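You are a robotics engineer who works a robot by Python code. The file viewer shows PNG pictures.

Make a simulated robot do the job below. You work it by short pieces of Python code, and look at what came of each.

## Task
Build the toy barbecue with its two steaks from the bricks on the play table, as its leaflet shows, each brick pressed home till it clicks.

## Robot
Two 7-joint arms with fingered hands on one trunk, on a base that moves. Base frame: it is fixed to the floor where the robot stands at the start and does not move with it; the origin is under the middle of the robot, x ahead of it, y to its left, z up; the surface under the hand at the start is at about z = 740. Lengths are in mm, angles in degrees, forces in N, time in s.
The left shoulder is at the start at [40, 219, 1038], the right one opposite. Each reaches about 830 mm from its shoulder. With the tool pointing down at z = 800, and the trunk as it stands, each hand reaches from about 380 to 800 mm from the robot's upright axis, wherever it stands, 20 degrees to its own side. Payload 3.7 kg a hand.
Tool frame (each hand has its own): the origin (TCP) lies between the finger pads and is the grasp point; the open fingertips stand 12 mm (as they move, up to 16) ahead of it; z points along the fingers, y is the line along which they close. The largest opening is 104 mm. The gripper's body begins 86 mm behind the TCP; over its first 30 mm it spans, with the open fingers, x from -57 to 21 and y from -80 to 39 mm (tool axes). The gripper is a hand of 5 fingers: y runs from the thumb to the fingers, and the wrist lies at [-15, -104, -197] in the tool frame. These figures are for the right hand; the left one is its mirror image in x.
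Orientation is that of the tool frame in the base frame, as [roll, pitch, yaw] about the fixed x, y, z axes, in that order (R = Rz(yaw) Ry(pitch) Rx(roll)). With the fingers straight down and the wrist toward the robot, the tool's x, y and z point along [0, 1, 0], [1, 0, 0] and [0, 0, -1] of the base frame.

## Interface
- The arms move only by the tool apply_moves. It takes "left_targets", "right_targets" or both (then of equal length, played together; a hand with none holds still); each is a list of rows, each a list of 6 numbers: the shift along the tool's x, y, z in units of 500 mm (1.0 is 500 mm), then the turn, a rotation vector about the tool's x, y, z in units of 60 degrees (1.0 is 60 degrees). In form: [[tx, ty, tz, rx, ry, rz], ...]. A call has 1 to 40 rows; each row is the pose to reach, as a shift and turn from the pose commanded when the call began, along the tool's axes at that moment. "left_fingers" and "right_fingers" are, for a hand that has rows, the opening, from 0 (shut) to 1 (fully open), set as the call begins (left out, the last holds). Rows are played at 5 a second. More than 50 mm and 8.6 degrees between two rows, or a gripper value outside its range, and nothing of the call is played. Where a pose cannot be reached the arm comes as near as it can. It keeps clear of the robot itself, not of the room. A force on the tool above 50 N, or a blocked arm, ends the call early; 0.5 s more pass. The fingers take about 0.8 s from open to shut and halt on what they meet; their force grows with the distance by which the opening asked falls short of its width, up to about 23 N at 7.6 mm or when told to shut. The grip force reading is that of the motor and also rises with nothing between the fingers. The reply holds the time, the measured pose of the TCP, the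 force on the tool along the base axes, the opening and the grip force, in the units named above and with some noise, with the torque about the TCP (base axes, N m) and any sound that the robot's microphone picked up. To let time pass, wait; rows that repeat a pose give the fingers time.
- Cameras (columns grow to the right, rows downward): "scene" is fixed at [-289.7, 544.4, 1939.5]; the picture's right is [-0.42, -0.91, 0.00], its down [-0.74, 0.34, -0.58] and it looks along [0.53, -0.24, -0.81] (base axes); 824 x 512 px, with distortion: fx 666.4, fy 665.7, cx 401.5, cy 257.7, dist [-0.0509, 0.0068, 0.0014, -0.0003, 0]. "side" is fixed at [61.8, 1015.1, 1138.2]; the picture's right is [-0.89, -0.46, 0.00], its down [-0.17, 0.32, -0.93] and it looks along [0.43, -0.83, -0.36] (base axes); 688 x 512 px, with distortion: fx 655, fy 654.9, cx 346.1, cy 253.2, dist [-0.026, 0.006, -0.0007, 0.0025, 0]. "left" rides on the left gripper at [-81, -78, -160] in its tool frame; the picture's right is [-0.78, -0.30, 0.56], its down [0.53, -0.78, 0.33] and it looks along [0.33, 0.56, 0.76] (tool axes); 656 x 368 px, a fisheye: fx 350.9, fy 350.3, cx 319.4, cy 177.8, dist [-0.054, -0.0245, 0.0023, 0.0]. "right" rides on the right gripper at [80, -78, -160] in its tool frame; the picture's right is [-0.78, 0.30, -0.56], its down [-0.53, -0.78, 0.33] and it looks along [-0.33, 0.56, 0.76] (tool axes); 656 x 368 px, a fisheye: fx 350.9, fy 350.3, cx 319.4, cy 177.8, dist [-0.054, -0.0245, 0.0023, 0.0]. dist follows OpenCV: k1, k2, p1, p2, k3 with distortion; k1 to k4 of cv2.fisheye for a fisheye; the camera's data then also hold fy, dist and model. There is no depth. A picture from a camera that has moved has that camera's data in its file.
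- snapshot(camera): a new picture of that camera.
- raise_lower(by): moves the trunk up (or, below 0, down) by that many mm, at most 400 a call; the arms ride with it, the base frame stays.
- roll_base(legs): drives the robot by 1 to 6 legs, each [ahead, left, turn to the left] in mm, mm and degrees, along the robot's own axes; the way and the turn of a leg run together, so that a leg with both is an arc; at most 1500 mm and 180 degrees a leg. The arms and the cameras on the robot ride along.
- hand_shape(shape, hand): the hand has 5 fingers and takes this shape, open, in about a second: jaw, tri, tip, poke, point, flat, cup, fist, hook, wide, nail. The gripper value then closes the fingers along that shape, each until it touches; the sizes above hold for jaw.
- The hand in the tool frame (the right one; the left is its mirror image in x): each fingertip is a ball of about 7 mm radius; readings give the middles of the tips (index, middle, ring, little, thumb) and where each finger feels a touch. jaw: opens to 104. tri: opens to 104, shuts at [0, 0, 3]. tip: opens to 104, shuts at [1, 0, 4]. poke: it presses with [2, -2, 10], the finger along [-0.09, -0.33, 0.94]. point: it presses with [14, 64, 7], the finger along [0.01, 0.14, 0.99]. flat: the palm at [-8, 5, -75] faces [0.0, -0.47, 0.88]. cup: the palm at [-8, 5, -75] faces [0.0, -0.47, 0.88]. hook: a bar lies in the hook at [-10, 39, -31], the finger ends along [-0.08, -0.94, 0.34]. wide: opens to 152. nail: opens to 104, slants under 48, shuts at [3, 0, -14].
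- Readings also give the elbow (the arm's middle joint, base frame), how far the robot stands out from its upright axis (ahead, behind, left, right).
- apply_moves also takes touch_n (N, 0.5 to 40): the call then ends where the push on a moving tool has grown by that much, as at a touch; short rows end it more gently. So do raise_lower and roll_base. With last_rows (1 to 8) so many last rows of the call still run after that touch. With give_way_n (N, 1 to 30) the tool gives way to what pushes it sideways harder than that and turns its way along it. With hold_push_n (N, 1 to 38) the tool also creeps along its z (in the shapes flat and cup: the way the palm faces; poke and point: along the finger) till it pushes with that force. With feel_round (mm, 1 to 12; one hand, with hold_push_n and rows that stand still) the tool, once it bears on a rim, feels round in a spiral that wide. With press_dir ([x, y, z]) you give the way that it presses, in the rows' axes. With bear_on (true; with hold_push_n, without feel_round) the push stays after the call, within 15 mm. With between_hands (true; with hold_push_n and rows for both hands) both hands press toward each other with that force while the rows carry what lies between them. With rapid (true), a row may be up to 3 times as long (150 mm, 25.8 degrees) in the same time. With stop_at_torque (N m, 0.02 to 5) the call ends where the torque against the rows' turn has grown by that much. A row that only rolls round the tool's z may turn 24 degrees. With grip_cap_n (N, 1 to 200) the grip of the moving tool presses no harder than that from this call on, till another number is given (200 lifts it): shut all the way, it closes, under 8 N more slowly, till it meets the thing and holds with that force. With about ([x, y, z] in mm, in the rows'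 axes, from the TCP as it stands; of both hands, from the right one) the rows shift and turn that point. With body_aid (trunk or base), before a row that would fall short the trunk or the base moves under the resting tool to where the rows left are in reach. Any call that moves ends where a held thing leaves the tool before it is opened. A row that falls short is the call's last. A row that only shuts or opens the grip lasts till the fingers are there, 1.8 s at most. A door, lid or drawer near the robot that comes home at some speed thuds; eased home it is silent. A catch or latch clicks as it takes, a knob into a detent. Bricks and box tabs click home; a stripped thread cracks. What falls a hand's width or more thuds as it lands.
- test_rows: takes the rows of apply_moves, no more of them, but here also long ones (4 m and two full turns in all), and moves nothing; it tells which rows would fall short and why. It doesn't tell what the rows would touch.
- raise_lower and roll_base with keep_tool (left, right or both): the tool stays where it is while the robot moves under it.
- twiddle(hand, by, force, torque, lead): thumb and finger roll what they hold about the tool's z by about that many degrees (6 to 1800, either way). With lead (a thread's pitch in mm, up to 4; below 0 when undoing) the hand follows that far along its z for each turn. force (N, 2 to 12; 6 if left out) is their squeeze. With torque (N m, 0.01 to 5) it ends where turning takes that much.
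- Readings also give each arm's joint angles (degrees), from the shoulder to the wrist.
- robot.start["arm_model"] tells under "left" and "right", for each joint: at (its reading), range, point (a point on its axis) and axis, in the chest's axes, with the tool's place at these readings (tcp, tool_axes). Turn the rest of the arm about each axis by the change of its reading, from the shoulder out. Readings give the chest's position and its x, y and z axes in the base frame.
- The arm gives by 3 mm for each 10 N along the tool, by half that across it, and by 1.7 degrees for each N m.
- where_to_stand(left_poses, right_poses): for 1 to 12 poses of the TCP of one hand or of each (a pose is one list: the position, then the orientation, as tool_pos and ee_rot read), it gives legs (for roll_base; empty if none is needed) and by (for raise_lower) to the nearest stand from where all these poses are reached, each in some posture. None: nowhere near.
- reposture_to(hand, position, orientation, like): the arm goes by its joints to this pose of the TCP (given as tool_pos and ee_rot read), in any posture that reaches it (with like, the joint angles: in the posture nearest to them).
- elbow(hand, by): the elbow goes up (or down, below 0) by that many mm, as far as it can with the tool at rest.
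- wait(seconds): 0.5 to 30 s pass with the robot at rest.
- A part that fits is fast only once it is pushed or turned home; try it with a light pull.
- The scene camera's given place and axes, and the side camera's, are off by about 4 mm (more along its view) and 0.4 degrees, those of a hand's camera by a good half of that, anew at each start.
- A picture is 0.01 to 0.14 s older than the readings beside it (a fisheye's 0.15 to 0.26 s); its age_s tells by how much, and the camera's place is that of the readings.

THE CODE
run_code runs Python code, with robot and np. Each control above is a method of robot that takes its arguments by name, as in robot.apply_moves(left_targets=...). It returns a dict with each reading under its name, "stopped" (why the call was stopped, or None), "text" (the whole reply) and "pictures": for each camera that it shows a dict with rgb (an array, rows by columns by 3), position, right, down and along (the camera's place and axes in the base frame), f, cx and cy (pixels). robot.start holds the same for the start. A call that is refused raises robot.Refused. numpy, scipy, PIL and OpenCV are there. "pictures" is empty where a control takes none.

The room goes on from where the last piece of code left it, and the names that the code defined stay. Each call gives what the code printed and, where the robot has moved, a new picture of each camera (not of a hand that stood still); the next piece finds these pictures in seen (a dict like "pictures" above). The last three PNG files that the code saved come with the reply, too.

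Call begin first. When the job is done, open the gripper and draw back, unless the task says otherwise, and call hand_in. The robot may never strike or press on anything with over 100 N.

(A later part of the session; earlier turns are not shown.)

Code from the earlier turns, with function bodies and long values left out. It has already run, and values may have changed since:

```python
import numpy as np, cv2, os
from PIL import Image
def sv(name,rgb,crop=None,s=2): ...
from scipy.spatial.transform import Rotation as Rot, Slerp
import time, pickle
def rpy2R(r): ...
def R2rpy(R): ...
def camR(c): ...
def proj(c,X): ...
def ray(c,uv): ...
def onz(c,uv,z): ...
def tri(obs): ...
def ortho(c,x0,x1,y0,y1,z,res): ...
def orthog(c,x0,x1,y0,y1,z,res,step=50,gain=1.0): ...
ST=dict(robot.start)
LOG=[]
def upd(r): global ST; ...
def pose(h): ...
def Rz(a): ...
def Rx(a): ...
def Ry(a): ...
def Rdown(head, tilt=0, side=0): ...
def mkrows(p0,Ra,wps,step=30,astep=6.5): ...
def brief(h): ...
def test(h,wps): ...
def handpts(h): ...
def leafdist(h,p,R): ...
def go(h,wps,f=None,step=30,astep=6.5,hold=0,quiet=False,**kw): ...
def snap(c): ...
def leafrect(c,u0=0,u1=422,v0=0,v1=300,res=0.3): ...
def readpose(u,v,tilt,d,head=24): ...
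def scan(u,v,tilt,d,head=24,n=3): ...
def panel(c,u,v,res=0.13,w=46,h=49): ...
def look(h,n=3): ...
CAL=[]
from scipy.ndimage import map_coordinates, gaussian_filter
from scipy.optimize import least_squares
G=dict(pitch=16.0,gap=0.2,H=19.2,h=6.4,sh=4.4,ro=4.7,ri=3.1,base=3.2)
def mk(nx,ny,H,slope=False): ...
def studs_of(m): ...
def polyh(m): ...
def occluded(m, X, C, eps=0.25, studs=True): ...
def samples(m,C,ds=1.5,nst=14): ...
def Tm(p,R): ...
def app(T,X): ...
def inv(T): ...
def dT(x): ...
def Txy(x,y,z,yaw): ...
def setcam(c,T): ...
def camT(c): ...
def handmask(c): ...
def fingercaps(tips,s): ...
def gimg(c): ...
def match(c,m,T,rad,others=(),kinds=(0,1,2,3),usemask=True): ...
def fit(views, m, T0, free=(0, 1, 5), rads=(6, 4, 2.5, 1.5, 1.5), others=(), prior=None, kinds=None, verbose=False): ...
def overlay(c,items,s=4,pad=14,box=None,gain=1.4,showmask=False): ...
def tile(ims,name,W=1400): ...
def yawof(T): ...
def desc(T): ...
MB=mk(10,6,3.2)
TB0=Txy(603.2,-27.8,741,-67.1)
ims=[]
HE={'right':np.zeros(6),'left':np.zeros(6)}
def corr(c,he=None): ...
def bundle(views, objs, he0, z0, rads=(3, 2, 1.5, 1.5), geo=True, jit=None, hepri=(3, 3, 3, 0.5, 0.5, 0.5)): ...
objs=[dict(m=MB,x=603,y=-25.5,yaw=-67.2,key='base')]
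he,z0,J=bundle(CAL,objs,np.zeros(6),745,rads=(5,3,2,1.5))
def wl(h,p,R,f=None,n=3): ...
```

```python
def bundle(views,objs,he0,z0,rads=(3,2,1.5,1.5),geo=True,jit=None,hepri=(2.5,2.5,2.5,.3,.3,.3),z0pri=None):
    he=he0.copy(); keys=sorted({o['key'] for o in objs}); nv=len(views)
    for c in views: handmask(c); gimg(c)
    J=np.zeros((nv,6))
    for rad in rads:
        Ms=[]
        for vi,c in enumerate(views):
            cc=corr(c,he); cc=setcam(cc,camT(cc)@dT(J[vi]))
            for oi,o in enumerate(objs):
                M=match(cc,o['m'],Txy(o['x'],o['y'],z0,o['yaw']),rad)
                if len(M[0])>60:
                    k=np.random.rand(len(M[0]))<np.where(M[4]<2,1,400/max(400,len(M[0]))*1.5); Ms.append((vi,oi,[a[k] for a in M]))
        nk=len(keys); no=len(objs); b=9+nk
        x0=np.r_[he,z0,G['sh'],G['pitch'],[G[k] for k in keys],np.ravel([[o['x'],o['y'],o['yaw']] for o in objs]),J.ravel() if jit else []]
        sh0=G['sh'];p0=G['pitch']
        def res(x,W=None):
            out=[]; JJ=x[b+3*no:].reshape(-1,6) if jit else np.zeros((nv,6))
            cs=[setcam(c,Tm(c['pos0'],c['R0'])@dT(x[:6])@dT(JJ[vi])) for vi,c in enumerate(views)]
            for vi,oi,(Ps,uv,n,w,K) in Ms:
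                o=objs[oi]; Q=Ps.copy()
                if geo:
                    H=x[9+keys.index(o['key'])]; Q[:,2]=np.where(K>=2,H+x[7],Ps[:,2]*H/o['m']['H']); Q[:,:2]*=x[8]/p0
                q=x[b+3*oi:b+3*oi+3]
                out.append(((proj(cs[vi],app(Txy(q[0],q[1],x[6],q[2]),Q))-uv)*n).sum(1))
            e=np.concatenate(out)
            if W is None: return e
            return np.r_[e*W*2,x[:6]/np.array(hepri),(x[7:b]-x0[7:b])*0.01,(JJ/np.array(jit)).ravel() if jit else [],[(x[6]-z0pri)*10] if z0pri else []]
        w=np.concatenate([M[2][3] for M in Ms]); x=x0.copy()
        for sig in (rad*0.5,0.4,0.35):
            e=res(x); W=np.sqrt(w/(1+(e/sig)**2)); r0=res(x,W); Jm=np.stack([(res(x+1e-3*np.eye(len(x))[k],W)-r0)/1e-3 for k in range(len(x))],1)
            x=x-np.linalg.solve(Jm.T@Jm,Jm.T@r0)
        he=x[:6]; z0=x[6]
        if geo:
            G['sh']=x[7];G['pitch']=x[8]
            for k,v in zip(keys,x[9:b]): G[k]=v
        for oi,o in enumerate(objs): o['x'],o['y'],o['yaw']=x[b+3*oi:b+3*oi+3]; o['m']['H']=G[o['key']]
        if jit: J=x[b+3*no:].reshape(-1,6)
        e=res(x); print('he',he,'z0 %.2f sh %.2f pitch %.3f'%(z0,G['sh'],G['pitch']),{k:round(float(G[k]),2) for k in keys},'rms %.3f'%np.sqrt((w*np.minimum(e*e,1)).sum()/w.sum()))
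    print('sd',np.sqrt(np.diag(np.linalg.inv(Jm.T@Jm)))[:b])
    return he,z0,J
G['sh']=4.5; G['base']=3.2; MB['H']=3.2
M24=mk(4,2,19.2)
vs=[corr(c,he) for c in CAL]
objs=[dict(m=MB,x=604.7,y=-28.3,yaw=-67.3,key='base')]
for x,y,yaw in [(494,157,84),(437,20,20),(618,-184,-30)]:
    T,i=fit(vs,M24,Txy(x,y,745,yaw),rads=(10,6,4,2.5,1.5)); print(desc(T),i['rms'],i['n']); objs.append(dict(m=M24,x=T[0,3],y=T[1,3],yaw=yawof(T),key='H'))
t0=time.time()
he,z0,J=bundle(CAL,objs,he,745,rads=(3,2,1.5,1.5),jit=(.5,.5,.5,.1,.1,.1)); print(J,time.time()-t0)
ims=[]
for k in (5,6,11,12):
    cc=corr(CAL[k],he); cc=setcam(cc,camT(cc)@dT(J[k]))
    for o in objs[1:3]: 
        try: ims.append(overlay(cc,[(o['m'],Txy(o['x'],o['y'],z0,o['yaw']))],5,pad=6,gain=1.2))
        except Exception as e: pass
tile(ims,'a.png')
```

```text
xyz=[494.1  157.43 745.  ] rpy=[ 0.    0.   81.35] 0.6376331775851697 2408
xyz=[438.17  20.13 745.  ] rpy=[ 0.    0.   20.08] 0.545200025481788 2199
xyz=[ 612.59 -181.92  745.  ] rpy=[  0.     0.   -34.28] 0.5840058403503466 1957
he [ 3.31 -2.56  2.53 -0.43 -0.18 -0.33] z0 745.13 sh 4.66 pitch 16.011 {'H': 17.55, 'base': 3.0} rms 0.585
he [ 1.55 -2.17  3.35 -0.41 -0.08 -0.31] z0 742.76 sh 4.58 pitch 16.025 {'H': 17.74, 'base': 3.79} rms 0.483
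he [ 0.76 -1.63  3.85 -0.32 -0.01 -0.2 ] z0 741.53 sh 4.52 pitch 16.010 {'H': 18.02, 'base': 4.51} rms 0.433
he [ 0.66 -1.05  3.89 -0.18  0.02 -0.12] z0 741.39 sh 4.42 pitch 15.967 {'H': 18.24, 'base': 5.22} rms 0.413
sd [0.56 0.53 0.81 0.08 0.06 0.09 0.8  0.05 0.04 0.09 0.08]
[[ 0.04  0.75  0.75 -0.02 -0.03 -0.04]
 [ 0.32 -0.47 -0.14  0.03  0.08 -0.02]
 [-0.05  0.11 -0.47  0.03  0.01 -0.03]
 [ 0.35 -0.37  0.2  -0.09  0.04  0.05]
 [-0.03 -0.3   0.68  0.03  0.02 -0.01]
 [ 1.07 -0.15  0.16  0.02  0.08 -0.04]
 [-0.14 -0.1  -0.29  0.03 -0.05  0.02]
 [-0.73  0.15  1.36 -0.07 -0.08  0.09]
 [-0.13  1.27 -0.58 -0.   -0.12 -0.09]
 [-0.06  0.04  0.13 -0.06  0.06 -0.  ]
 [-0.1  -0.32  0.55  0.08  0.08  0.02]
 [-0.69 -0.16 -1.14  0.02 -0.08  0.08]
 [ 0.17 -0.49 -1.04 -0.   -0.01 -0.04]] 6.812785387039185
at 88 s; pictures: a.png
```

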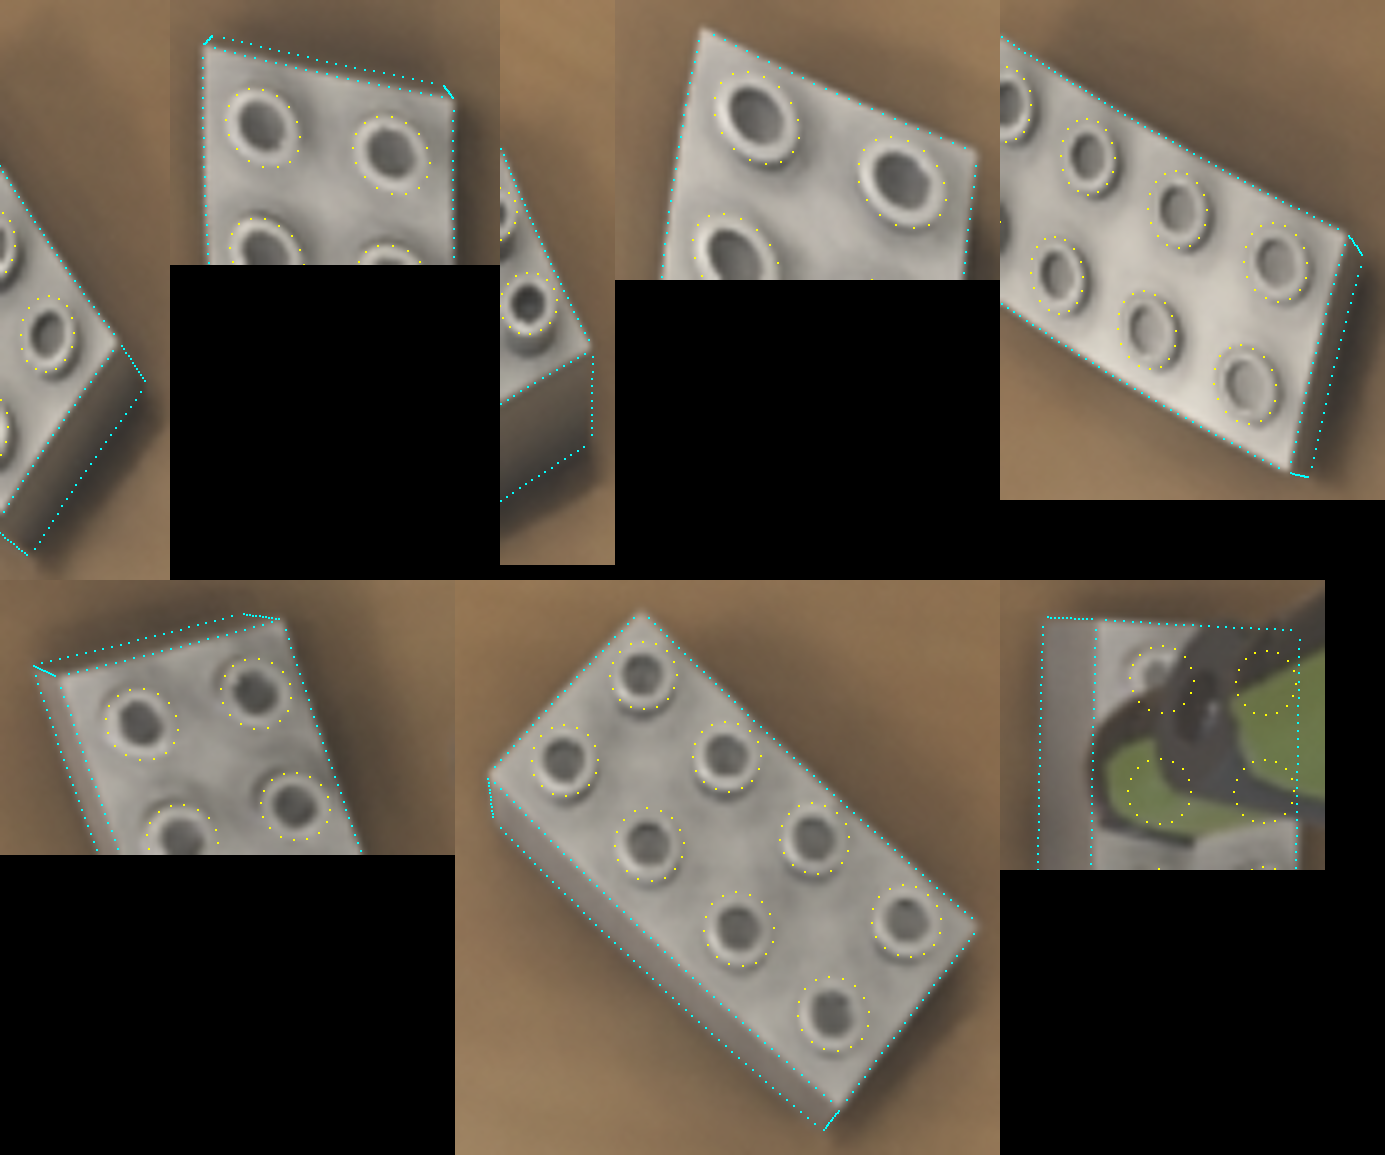

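```python
G.update(ri=2.85,base=6.4,H=19.2,pitch=16.0); MB['H']=6.4; M24['H']=19.2
he,z0,J=bundle(CAL,objs,he,740.2,rads=(2,1.5,1.5,1.5,1.5,1.5),jit=(.7,.7,.7,.1,.1,.1))
rows=[]
for c,j in zip(CAL,J):
    Tt=Tm(c['tp'],c['tR']); Tg=Tm(c['pos0'],c['R0']); Tf=Tg@dT(he)@dT(j)
    a=inv(Tt)@Tg; b=inv(Tt)@Tf
    rows.append(np.r_[a[:3,3],b[:3,3],c['tR'].T@(Tf[:3,3]-Tg[:3,3]),R2rpy(a[:3,:3]),R2rpy(b[:3,:3])])
rows=np.array(rows); print(rows); print(rows.mean(0)); print(rows.std(0))
```

```text
he [ 0.96 -1.63  3.12 -0.22 -0.07 -0.25] z0 741.84 sh 4.60 pitch 16.008 {'H': 18.19, 'base': 4.96} rms 0.542
he [ 0.75 -1.65  2.94 -0.2  -0.02 -0.19] z0 741.75 sh 4.56 pitch 16.009 {'H': 18.25, 'base': 5.13} rms 0.347
he [ 0.68 -1.47  3.11 -0.17 -0.   -0.13] z0 741.44 sh 4.51 pitch 16.004 {'H': 18.33, 'base': 5.34} rms 0.339
he [ 0.62 -1.38  3.1  -0.15  0.   -0.12] z0 741.37 sh 4.50 pitch 16.003 {'H': 18.34, 'base': 5.38} rms 0.332
he [ 0.59 -1.39  3.07 -0.15  0.01 -0.12] z0 741.37 sh 4.49 pitch 16.003 {'H': 18.35, 'base': 5.42} rms 0.331
he [ 0.61 -1.39  3.1  -0.15  0.   -0.12] z0 741.38 sh 4.50 pitch 16.001 {'H': 18.34, 'base': 5.41} rms 0.334
sd [0.72 0.68 1.03 0.08 0.06 0.1  1.05 0.05 0.05 0.1  0.08]
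[[  81.38  -76.66 -161.23   79.95  -73.8  -158.77   -1.43    2.85    2.45   23.52   33.71  159.16   23.29   33.76  159.02]
 [  80.14  -78.79 -158.04   79.36  -75.26 -156.98   -0.79    3.52    1.06   23.54   33.91  158.96   23.32   34.01  158.84]
 [  80.4   -77.15 -159.68   79.84  -74.46 -158.39   -0.56    2.69    1.28   23.62   33.8   159.08   23.35   33.87  158.87]
 [  81.03  -78.33 -159.48   80.12  -74.83 -158.11   -0.91    3.5     1.37   23.71   33.81  159.17   23.35   33.88  159.06]
 [  79.8   -78.16 -160.81   79.14  -74.62 -158.76   -0.66    3.54    2.05   23.56   33.77  159.17   23.37   33.85  159.07]
 [  81.11  -78.69 -158.45   79.55  -75.11 -157.46   -1.56    3.58    0.99   23.46   33.79  159.08   23.25   33.9   158.95]
 [  79.89  -76.65 -159.98   79.47  -73.69 -158.44   -0.42    2.96    1.55   23.49   33.84  159.04   23.34   33.83  158.95]
 [  79.    -77.58 -160.89   78.34  -74.54 -157.58   -0.66    3.04    3.31   23.59   33.86  158.95   23.41   33.82  158.94]
 [  78.65  -76.7  -160.12   77.63  -75.27 -158.55   -1.01    1.43    1.57   23.68   33.88  159.23   23.42   33.86  159.01]
 [  80.67  -77.96 -159.83   80.13  -75.04 -158.21   -0.54    2.92    1.62   23.66   33.78  159.02   23.41   33.92  158.94]
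 [  79.16  -79.25 -159.92   78.75  -75.97 -157.93   -0.41    3.28    1.98   23.57   33.73  159.09   23.42   33.86  159.  ]
 [  78.53  -76.44 -158.23   77.59  -73.7  -157.73   -0.94    2.74    0.51   23.68   33.9   159.07   23.46   33.92  158.79]
 [  79.27  -77.87 -159.97   79.24  -74.92 -159.38   -0.04    2.95    0.59   23.5    33.82  159.08   23.21   33.83  158.91]]
[  79.93  -77.71 -159.74   79.16  -74.71 -158.18   -0.76    3.      1.56   23.58   33.82  159.08   23.35   33.87  158.95]
[0.92 0.89 0.96 0.83 0.65 0.62 0.4  0.55 0.73 0.08 0.06 0.08 0.07 0.06 0.08]
at 88 s; pictures: none, as the robot has not moved
```

```python
HE['right']=he.copy(); G.update(base=6.4,H=19.2,pitch=16.0,sh=4.5); MB['H']=6.4; M24['H']=19.2; Z0=740.4
TC={'right':Tm(rows.mean(0)[3:6],rpy2R(rows.mean(0)[12:15]))}
TBASE=Txy(objs[0]['x'],objs[0]['y'],Z0,objs[0]['yaw']); print(desc(TBASE),[(o['x'],o['y'],o['yaw']) for o in objs])
go('right',([540,-60,860],Rdown(0)),hold=1)
Z6=[0.,0,0,0,0,0]
def fing(h,f,n=2,**kw):
    r=upd(robot.apply_moves(**{h+'_targets':[Z6]*n,h+'_fingers':float(f)},**kw)); LOG.append(r); return r
TAB={};ims=[]
for sh in ('tri','tip','nail','jaw'):
    upd(robot.hand_shape(shape=sh,hand='right')); TAB[sh]=[]
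    for f in (1,0.8,0.65,0.5,0.4,0.3,0.2,0.0):
        r=fing('right',f,4); t=np.array(r['right_fingertips']); TAB[sh].append((f,r['right_grip_width'],t)); print(sh,f,r['right_grip_width'],t[0],t[1],t[2],t[4])
        if f in(0.3,0.0) and sh!='jaw': ims.append(np.clip(cv2.resize(snap('right')['rgb'][100:340,220:450],None,fx=2,fy=2,interpolation=cv2.INTER_CUBIC)*1.5,0,255).astype(np.uint8))
tile(ims,'a.png')
```

```text
xyz=[604.89 -27.29 740.4 ] rpy=[  0.     0.   -67.26] [(np.float64(604.8933055561479), np.float64(-27.28988374500694), np.float64(-67.2614037885828)), (np.float64(493.5228064165701), np.float64(159.2989926349195), np.float64(81.41199883386946)), (np.float64(437.77525725088356), np.float64(20.662278808865086), np.float64(20.26328219596962)), (np.float64(612.8164255002199), np.float64(-182.35170500488215), np.float64(-34.310246504942306))]
right t=91.7 pos=[538.7, -61.5, 862.2] rot=[-179.6, 0.2, 90.0] F=[0.6, -0.4, -0.2] T=[-0.01, 0.02, 0.01] w=97.4 gf=0.1 | stop: None
tri 1 97.4 [ 7.9 58.4  2.8] [-8.6 58.3  4.3] [-25.4  -6.1 -55.1] [  0.3 -60.    1.1]
tri 0.8 83.2 [ 8.2 49.   4. ] [-9.  49.4  3.7] [-25.4  -6.1 -55.1] [  0.1 -49.5   3.1]
tri 0.65 67.6 [ 8.2 41.5  4.2] [-10.6  41.2   3.3] [-24.6  -7.9 -54.9] [  0.7 -41.    3.6]
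tri 0.5 51.2 [ 7.5 33.2  4.4] [-9.4 32.9  3.3] [-25.1  -7.2 -54.8] [ -0.2 -34.8   2.7]
tri 0.4 42.6 [ 8.9 28.   4.2] [-9.  27.8  3.5] [-25.1  -7.2 -54.8] [ -0.8 -27.7   3.1]
tri 0.3 32.5 [ 8.  22.4  4.2] [-9.2 21.3  3.6] [-25.1  -7.2 -54.8] [  1.1 -22.8   3.2]
tri 0.2 19.5 [ 8.3 16.8  4.3] [-8.9 17.3  4.1] [-25.1  -7.2 -54.8] [  0.3 -18.1   3.7]
tri 0.0 0.0 [4.7 2.7 4.2] [-11.3   3.    2.4] [-26.1  -7.2 -62.5] [-2.1 -0.7  1.7]
tip 1 98.5 [ 0.2 58.2  2.6] [ -8.9  -3.7 -47.1] [-25.2  -7.1 -55.7] [  0.4 -58.5   2.3]
tip 0.8 89.0 [-0.7 45.2  6.3] [ -8.9  -3.7 -47.1] [-25.2  -7.1 -55.7] [  0.  -49.    3.7]
tip 0.65 68.5 [-0.4 40.6  4.4] [ -8.9  -3.7 -47.1] [-24.8  -7.6 -55.9] [  1.1 -41.9   3.5]
tip 0.5 50.7 [ 0.2 32.4  3.9] [ -8.9  -3.7 -47.1] [-24.9  -6.6 -55.1] [ -0.6 -33.8   2.2]
tip 0.4 39.7 [ 0.4 27.4  4.8] [ -8.9  -3.7 -47.1] [-24.9  -6.6 -55.1] [ -0.3 -29.2   3.4]
tip 0.3 30.0 [ 0.2 22.1  3.9] [ -8.9  -3.7 -47.1] [-24.9  -6.6 -55.1] [  0.3 -23.8   2.8]
tip 0.2 21.3 [-0.2 17.6  4.4] [ -8.9  -3.7 -47.1] [-25.3  -6.7 -55.7] [  0.4 -18.3   2.3]
tip 0.0 0.0 [1.7 4.9 3.6] [ -9.9  -3.9 -55. ] [-24.8  -8.4 -63.3] [-3.9 -1.8  2.1]
nail 1 103.5 [ 0.  57.9  2.5] [ -9.4  -4.1 -46.8] [-25.1  -7.  -55.4] [  0.6 -59.5   2.1]
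nail 0.8 81.4 [-0.2 48.1  4.6] [ -9.4  -4.1 -46.8] [-25.1  -7.  -55.4] [  0.1 -49.    3.9]
nail 0.65 71.2 [ 0.3 25.4  2.2] [ -9.7  -4.  -56. ] [-24.5  -6.  -63. ] [  0.9 -26.4   2. ]
nail 0.5 51.8 [  0.5  32.8 -11.2] [ -9.5  -4.4 -46.9] [-23.6  -7.2 -55.6] [  0.9 -33.8 -12.5]
nail 0.4 41.5 [  0.8  27.6 -14.9] [ -9.5  -4.4 -46.9] [-25.   -7.3 -56. ] [  0.3 -28.5 -15.3]
nail 0.3 31.4 [  1.8  21.5 -14. ] [ -9.5  -4.4 -46.9] [-25.   -7.3 -56. ] [  1.4 -23.7 -14.9]
nail 0.2 21.8 [  1.7  18.3 -14.2] [ -9.5  -4.4 -46.9] [-25.   -7.3 -56. ] [  2.  -19.5 -15.9]
nail 0.0 0.1 [  4.6   3.5 -14.2] [ -8.   -3.5 -51.7] [-25.2  -7.  -59.6] [  2.1  -7.6 -15.2]
jaw 1 103.4 [ 6.3 58.8  3.1] [-10.9  59.5   3.8] [-27.4  59.8   0.1] [  0.  -60.3   0.8]
jaw 0.8 83.3 [ 6.5 49.3  4. ] [-10.7  49.4   4.4] [-27.3  49.5   0.2] [ -0.2 -49.7   2.9]
jaw 0.65 68.5 [ 6.  40.9  3.3] [-11.7  41.    4.5] [-27.2  41.6  -0.7] [  0.3 -42.5   2.8]
jaw 0.5 51.7 [ 5.9 33.8  3.7] [-11.4  32.2   3.3] [-28.1  33.7   0. ] [  0.4 -34.1   3.1]
jaw 0.4 40.9 [ 5.9 27.5  3.7] [-11.4  28.    4.5] [-26.8  28.1  -0.6] [ -0.2 -28.2   3.1]
jaw 0.3 32.7 [ 5.3 21.4  3.6] [-11.3  21.5   4.5] [-27.1  24.7  -0.3] [  0.2 -24.2   4.2]
jaw 0.2 21.0 [ 6.6 16.8  3.4] [-10.8  17.9   3.6] [-27.2  18.1   0.1] [ -0.4 -18.5   3.2]
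jaw 0.0 0.0 [5.4 5.3 5.4] [-12.4   2.1   3.1] [-27.3   4.1   0.1] [-1.6  1.4  1.5]
at 147 s; pictures: scene, right, side, a.png
```

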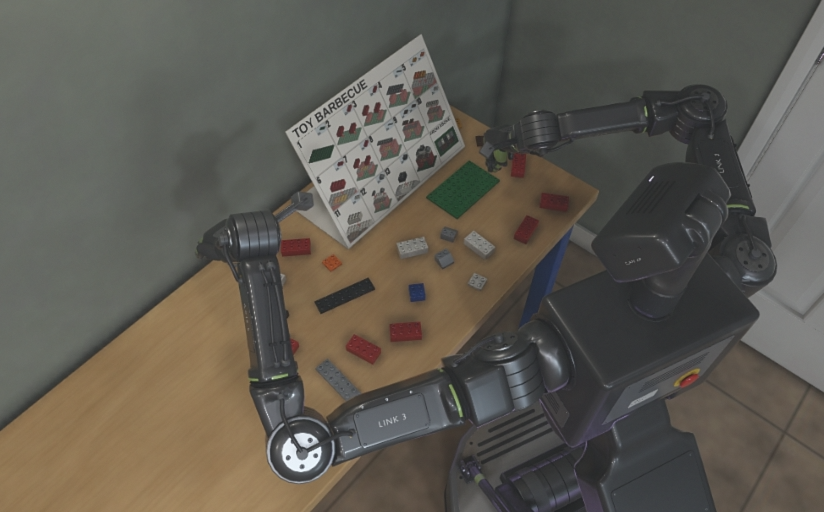

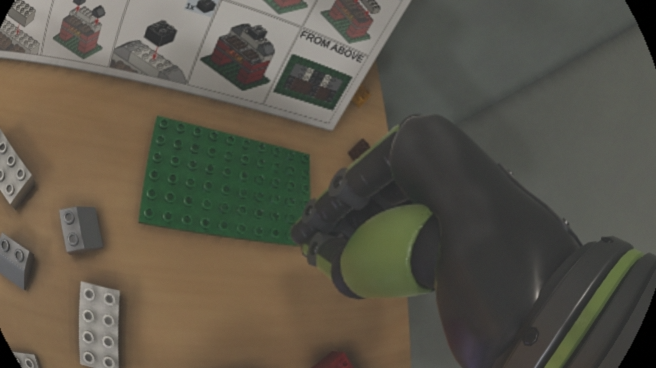

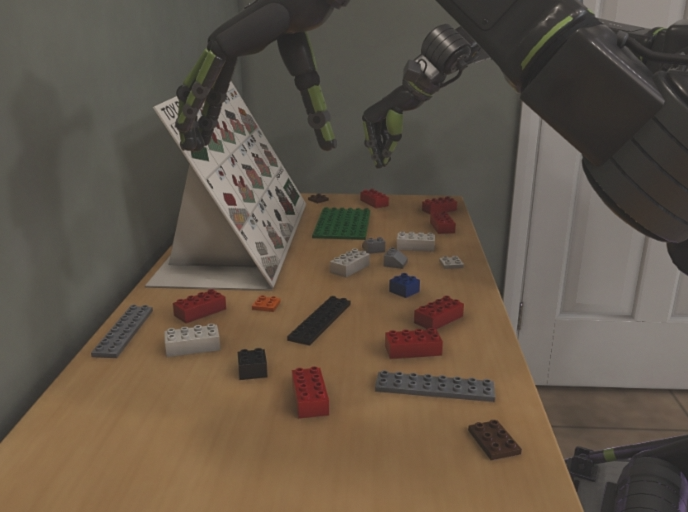

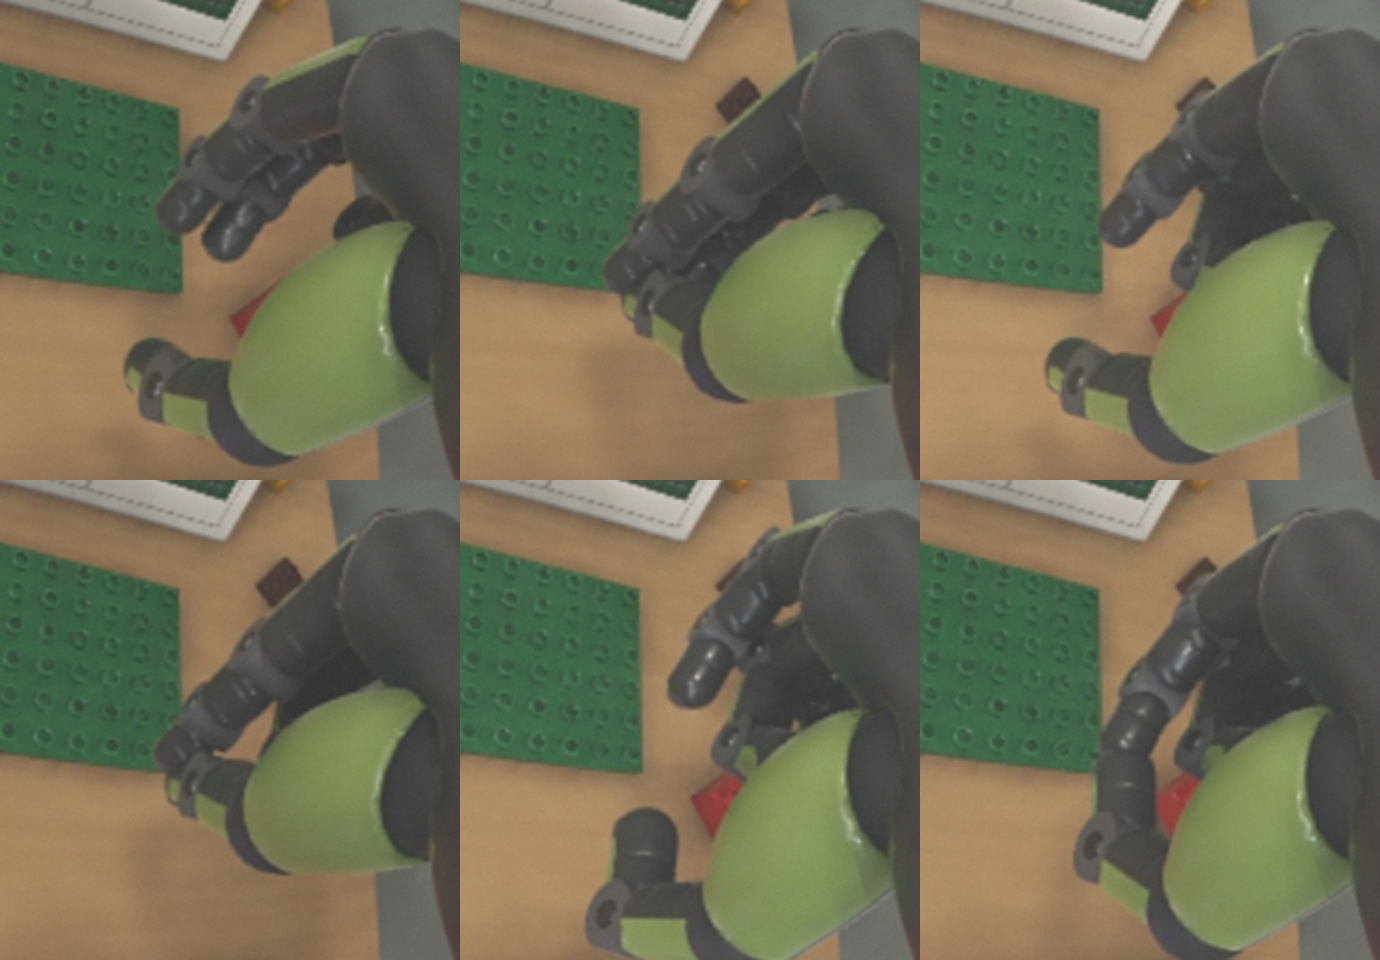

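```python
def pix2(h): return Tm(*pose(h))
def Tdown(p,head,tilt=0,side=0): return Tm(np.array(p,float),Rdown(head,tilt,side))
def toolT(c):
    # best tool pose for a picture: mean of the tool reading and the camera's place
    h=c['hand']; A=Tm(c['tp'],c['tR']); B=Tm(c['pos0'],c['R0'])@dT(HE[h])@inv(TC[h])
    return Tm(0.4*A[:3,3]+0.6*B[:3,3],Rot.from_matrix([A[:3,:3],B[:3,:3]]).mean().as_matrix())
def see(h,n=3):
    c=look(h,n); c['Tt']=toolT(c); c=setcam(c,c['Tt']@TC[h]); EST[h]=c['Tt']; return c
EST={}
def cur(h): return EST[h] if h in EST else pix2(h)
def mv(h,Ts,f=None,step=30,astep=6.5,hold=1,quiet=True,T0=None,**kw):
    if not isinstance(Ts,list): Ts=[Ts]
    T0=cur(h) if T0 is None else T0
    rows=mkrows(T0[:3,3],T0[:3,:3],[(T[:3,3],T[:3,:3]) for T in Ts],step,astep); rows+=[rows[-1]]*hold
    assert len(rows)<=40,len(rows)
    a={h+'_targets':rows}
    if f is not None: a[h+'_fingers']=float(f)
    r=upd(robot.apply_moves(**a,**kw)); LOG.append(r); Tn=pix2(h)
    err=np.linalg.norm(Tn[:3,3]-Ts[-1][:3,3]); ang=np.degrees(Rot.from_matrix(Tn[:3,:3].T@Ts[-1][:3,:3]).magnitude())
    if r['stopped'] or err>4 or ang>1.5 or 'hold_push_n' in kw: EST[h]=Tn
    else: EST[h]=Tm(0.6*Ts[-1][:3,3]+0.4*Tn[:3,3],Rot.from_matrix([Ts[-1][:3,:3],Tn[:3,:3]]).mean().as_matrix())
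    r['err']=err; r['ang']=ang
    if not quiet or r['stopped'] or err>4 or ang>1.5: print(brief(h),'| err %.1f %.1f stop:'%(err,ang),r['stopped'],extra(r))
    return r
STD=('time','left_','right_','trunk travel','robot x','stands out','chest ','left joints','right joints')
def extra(r): return [l for l in r['text'].split('\n') if not l.startswith(STD) or 'touch' in l.split(':')[0]]
def up(T,dz): T=T.copy(); T[2,3]+=dz; return T
def shift(T,d): T=T.copy(); T[:3,3]+=np.array(d,float); return T
def headof(T): return np.degrees(np.arctan2(T[1,1],T[0,1]))
def wrap(a,p=360): return (a+p/2)%p-p/2
def tst(h,Ts):
    if not isinstance(Ts,list): Ts=[Ts]
    return test(h,[(T[:3,3],T[:3,:3]) for T in Ts])['text'].split('\n')[0]
def fingercaps(tips,s):
    out=[]; th=np.array(tips[4],float); nail=th[2]<-8
    ip=th+([0,-20,-15] if nail else [0,-8,-22]); mp=np.array([-2*s,th[1]*0.5-22,-55.]); tb=np.array([-6*s,-25,-95.])
    out+=[(th,ip,7.5,9.5),(ip,mp,9.5,13),(mp,tb,16,20)]
    for k in range(4):
        t=np.array(tips[k],float); kb=np.array([s*(8-17*k),36,-75.])
        if t[2]>-30:
            dp=t+([0,16,-12] if nail else [0,5,-20]); pp=(dp+kb)/2+[0,10,4]; out+=[(t,dp,7.5,9),(dp,pp,9,10),(pp,kb,10,12)]
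        else: out+=[(t,t+[0,22,12],8,10),(t+[0,22,12],kb+[0,0,25],10,11)]
    return out
def fitA(views,parts,T0,free=range(6),rads=(4,2.5,1.5,1.5),others=(),prior=None,kinds=None,botw=0.3):
    # parts: [(model, T in the frame of the whole)]; result T0*dT(x)
    x=np.zeros(6); free=list(free)
    for rad in rads:
        T=T0@dT(x); kk=kinds or ((0,1) if rad>3 else (0,1,2,3)); Ms=[]
        for c in views:
            A=[]
            for i,(m,Tp) in enumerate(parts):
                oth=list(others)+[(m2,T@T2) for j,(m2,T2) in enumerate(parts) if j!=i]
                Ps,uv,n,w,K=match(c,m,T@Tp,rad,oth,kk)
                if len(Ps): A.append((app(Tp,Ps),uv,n,w*np.where(Ps[:,2]<0.1,botw,1),K))
            if A: Ms.append((c,)+tuple(np.concatenate([a[k] for a in A]) for k in range(5)))
        w=np.concatenate([M[4] for M in Ms])
        def res(x): 
            T=T0@dT(x); return np.concatenate([((proj(c,app(T,Ps))-uv)*n).sum(1) for c,Ps,uv,n,_,_ in Ms])
        for sig in (rad*0.6,max(0.35,rad*0.3),max(0.35,rad*0.2),max(0.35,rad*0.2)):
            e=res(x); W=np.sqrt(w/(1+(e/sig)**2)); Jm=np.stack([(res(x+1e-3*np.eye(6)[k])-e)/1e-3*W for k in free],1)
            Hs=Jm.T@Jm+1e-6*np.eye(len(free)); g=Jm.T@(e*W)
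            if prior is not None: pw=1/np.array(prior,float)[free]**2; Hs=Hs+np.diag(pw); g=g+pw*x[free]
            x[free]-=np.linalg.solve(Hs,g)
    e=res(x)
    return T0@dT(x),dict(x=x,n=len(e),rms=np.sqrt((w*np.minimum(e**2,1)).sum()/w.sum()),inl=(w*(abs(e)<0.6)).sum(),sd=np.sqrt(np.diag(np.linalg.inv(Hs))))
I4=np.eye(4)
def finfo(i): return 'n=%d inl=%.0f rms=%.2f x=%s sd=%s'%(i['n'],i['inl'],i['rms'],i['x'],i['sd'])
def locate(c,m,T0,rads=(6,4,2.5,1.5,1.5),multi=True):
    best=None
    for d in ([(0,0,0)] if not multi else [(0,0,0),(3,3,0),(-3,3,0),(3,-3,0),(-3,-3,0),(0,0,6),(0,0,-6)]):
        try: T,i=fitA([c],[(m,I4)],T0@Txy(d[0],d[1],0,d[2]),free=(0,1,5),rads=rads)
        except Exception as e: continue
        if best is None or i['inl']>best[1]['inl']: best=(T,i)
    return best
upd(robot.hand_shape(shape='tri',hand='right')); EST.clear()
TR1=Txy(612.8,-182.35,Z0,-34.3)
Tg=Tdown([612.8,-182.35,Z0+17.5],-34.3)
print(tst('right',[up(Tg,60),Tg]))
mv('right',up(Tg,55),f=0.85,hold=3)
c=see('right'); T,i=locate(c,M24,TR1,multi=False); print(desc(T),finfo(i)); TR1=T
tile([overlay(c,[(M24,T)],3,box=(180,60,460,368),showmask=True)],'a.png')
```

```text
every row is in reach
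xyz=[ 612.23 -182.96  740.4 ] rpy=[  0.     0.   -34.24] n=431 inl=118 rms=0.39 x=[-0.13 -0.83  0.    0.    0.    0.06] sd=[0.13 0.1  0.27]
at 152 s; pictures: scene, right, side, a.png
```

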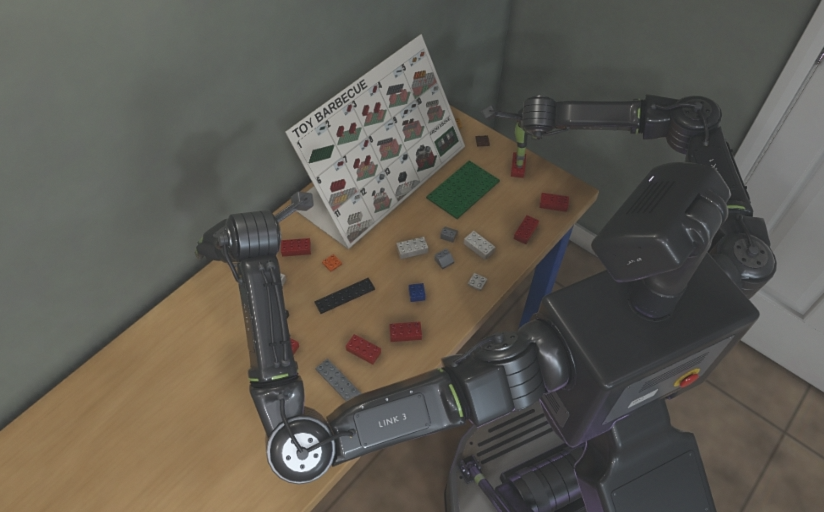

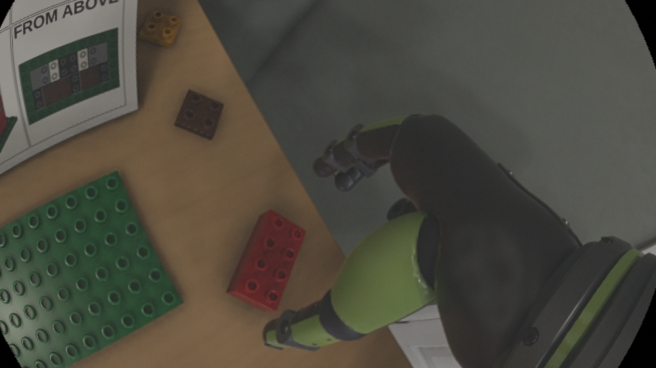

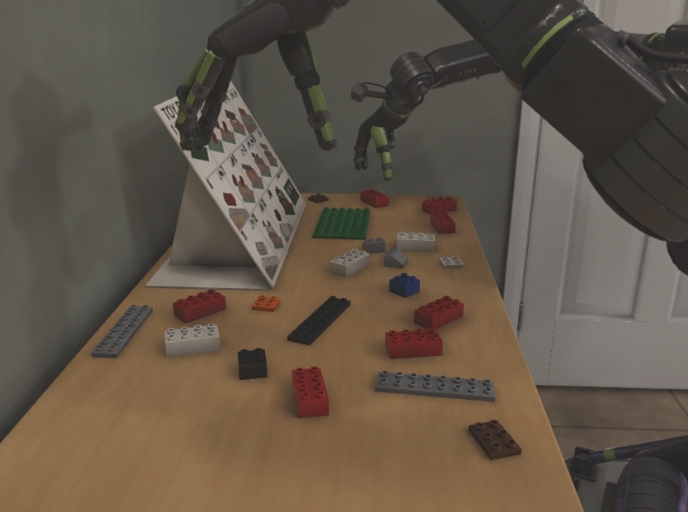

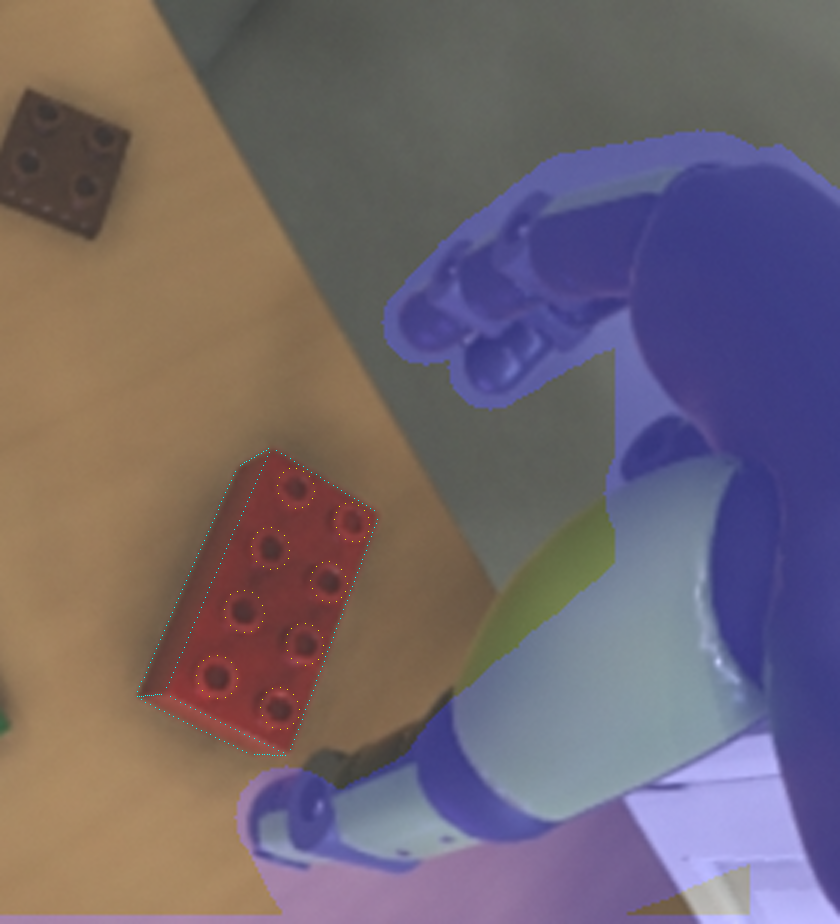

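```python
def fingercaps(tips,s):
    out=[]; th=np.array(tips[4],float); nail=th[2]<-8
    ip=th+([0,-18,-15] if nail else [0,-3,-22]); mp=np.array([-2*s,th[1]*0.55-12,-52.]); tb=np.array([-4*s,-10,-85.])
    out+=[(th,ip,7.5,9.5),(ip,mp,9.5,12),(mp*0.85+tb*0.15,tb,15,19)]
    for k in range(4):
        t=np.array(tips[k],float); kb=np.array([s*(8-17*k),32,-75.])
        if t[2]>-30:
            dp=t+([0,14,-12] if nail else [0,5,-20]); pp=(dp+kb)/2+[0,8,4]; out+=[(t,dp,7,8.5),(dp,pp,8.5,10),(pp,kb,10,12)]
        else: out+=[(t,t+[0,20,12],8,10),(t+[0,20,12],kb+[0,0,25],10,11)]
    return out
_hm=handmask
def handmask(c):
    if 'mask' in c: return c['mask']
    M=_hm(c)
    if c['model']=='fisheye':
        r,g,b=[gaussian_filter(np.asarray(c['rgb'],np.float32)[...,k],0.8) for k in range(3)]
        lime=((g>r*1.04)&(r>b*1.18)&(g>b*1.4)).astype(np.uint8); M|=cv2.dilate(cv2.morphologyEx(lime,cv2.MORPH_OPEN,np.ones((4,4),np.uint8)),np.ones((7,7),np.uint8))
    return M
Tg=Tdown([TR1[0,3],TR1[1,3],Z0+17.0],yawof(TR1))
r=mv('right',Tg,step=15,hold=2,touch_n=5,quiet=False)
c=see('right'); T,i=locate(c,M24,TR1,multi=False,rads=(3,2,1.5)); print(desc(inv(c['Tt'])@T),finfo(i)); ims=[overlay(c,[(M24,T)],3,box=(220,110,420,368),showmask=True)]
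Tpre=inv(c['Tt'])@T
r=fing('right',0,4); print(r['text'])
c=see('right'); T,i=fitA([c],[(M24,I4)],c['Tt']@Tpre,rads=(4,2.5,1.5,1.5),prior=(2,2,2,3,3,3)); print(desc(inv(c['Tt'])@T),finfo(i)); Tin=inv(c['Tt'])@T
mv('right',up(cur('right'),45),step=12,hold=2,quiet=False)
c=see('right'); T,i=fitA([c],[(M24,I4)],c['Tt']@Tin,rads=(4,2.5,1.5,1.5),prior=(2,2,2,3,3,3)); Tin=inv(c['Tt'])@T; print(desc(Tin),finfo(i),desc(T))
ims.append(overlay(c,[(M24,T)],5,pad=10,gain=1.6))
tile(ims,'a.png')
```

```text
right t=154.5 pos=[612.1, -184.6, 758.0] rot=[-179.8, 0.0, 55.9] F=[0.0, -0.1, -0.5] T=[-0.02, -0.05, 0.01] w=89.4 gf=0.0 | err 1.8 0.2 stop: None []
xyz=[-0.02  0.58 17.83] rpy=[-179.99    0.1    90.08] n=411 inl=73 rms=0.38 x=[ 1.65 -0.83  0.    0.    0.    0.01] sd=[0.14 0.1  0.3 ]
time: 156.8
left_tool_pos: [401.1, 520.8, 1019.2]
left_ee_rot: [-179.9, 0.1, 110.1]
left_ft_force: [0.5, 0.7, 0.0]
left_mean force: [-0.01, 0.14, -0.09]
left_wrist_torque: [0.0, 0.02, 0.02]
left_grip_width: 103.5
left_grasp_force: 0.2
left_shape: jaw
left_fingertips: [[-6.2, 57.7, 3.3], [10.4, 59.2, 3.5], [28.1, 60.4, -0.2], [43.8, 56.7, -19.3], [0.2, -59.9, 2.2]]
left_joint angles: [49.8, 88.4, -13.1, 101.3, 77.1, -93.9, 27.3]
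left_elbow: [61.6, 536.8, 1044.1]
right_tool_pos: [612.0, -184.3, 757.9]
right_ee_rot: [-179.8, 0.0, 55.9]
right_ft_force: [0.9, 0.3, -0.5]
right_mean force: [-0.09, 0.04, 0.26]
right_wrist_torque: [-0.01, 0.01, 0.02]
right_grip_width: 53.4
right_grasp_force: 22.8
right_shape: tri
right_fingertips: [[9.4, 34.0, 4.7], [-8.8, 33.3, 4.4], [-25.1, -7.2, -61.7], [-36.0, -8.1, -67.0], [0.2, -39.6, 2.9]]
right_touch: [[9.4, 29.2, 3.6], [-8.5, 28.6, 3.3], -, -, [-0.7, -34.4, 2.6]]
right_joint angles: [90.2, 28.0, -105.7, 81.1, -125.5, 75.8, -83.1]
right_elbow: [327.4, -352.7, 1032.4]
right joints allow a turn about the tool's z of: [70.0, -60.0]
trunk travel left (down, up): [-275.0, 196.0]
robot x, y, heading: [-1.9, -1.3, 0.1]
stands out: [668.0, 409.0, 594.0, 424.0]
chest position: [1.5, 3.9, 1036.4]
chest axes: [[1.0, 0.0, -0.0013], [0.0, 1.0, -0.0015], [0.0013, 0.0015, 1.0]]
xyz=[-0.2  -1.5  18.04] rpy=[179.97   0.73  90.21] n=294 inl=51 rms=0.30 x=[-2.09 -0.18 -0.21 -0.04 -0.62 -0.13] sd=[0.6  0.45 0.82 0.69 0.95 0.44]
right t=158.3 pos=[610.9, -183.5, 803.2] rot=[-179.8, 0.0, 55.9] F=[-0.1, -0.7, -0.5] T=[0.02, 0.02, -0.03] w=52.9 gf=22.8 | err 1.8 0.1 stop: None ['right_touch: [[9.2, 29.6, 3.7], [-8.2, 29.1, 3.4], -, -, [1.5, -34.1, 2.9]]']
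xyz=[ 0.02 -1.66 18.2 ] rpy=[-179.41    0.21   89.94] n=285 inl=63 rms=0.32 x=[-0.16  0.21 -0.15  0.61  0.52  0.27] sd=[0.47 0.37 0.7  0.64 0.8  0.39] xyz=[ 609.98 -183.25  785.02] rpy=[  0.56  -0.14 -34.05]
at 158 s; pictures: scene, right, side, a.png
```

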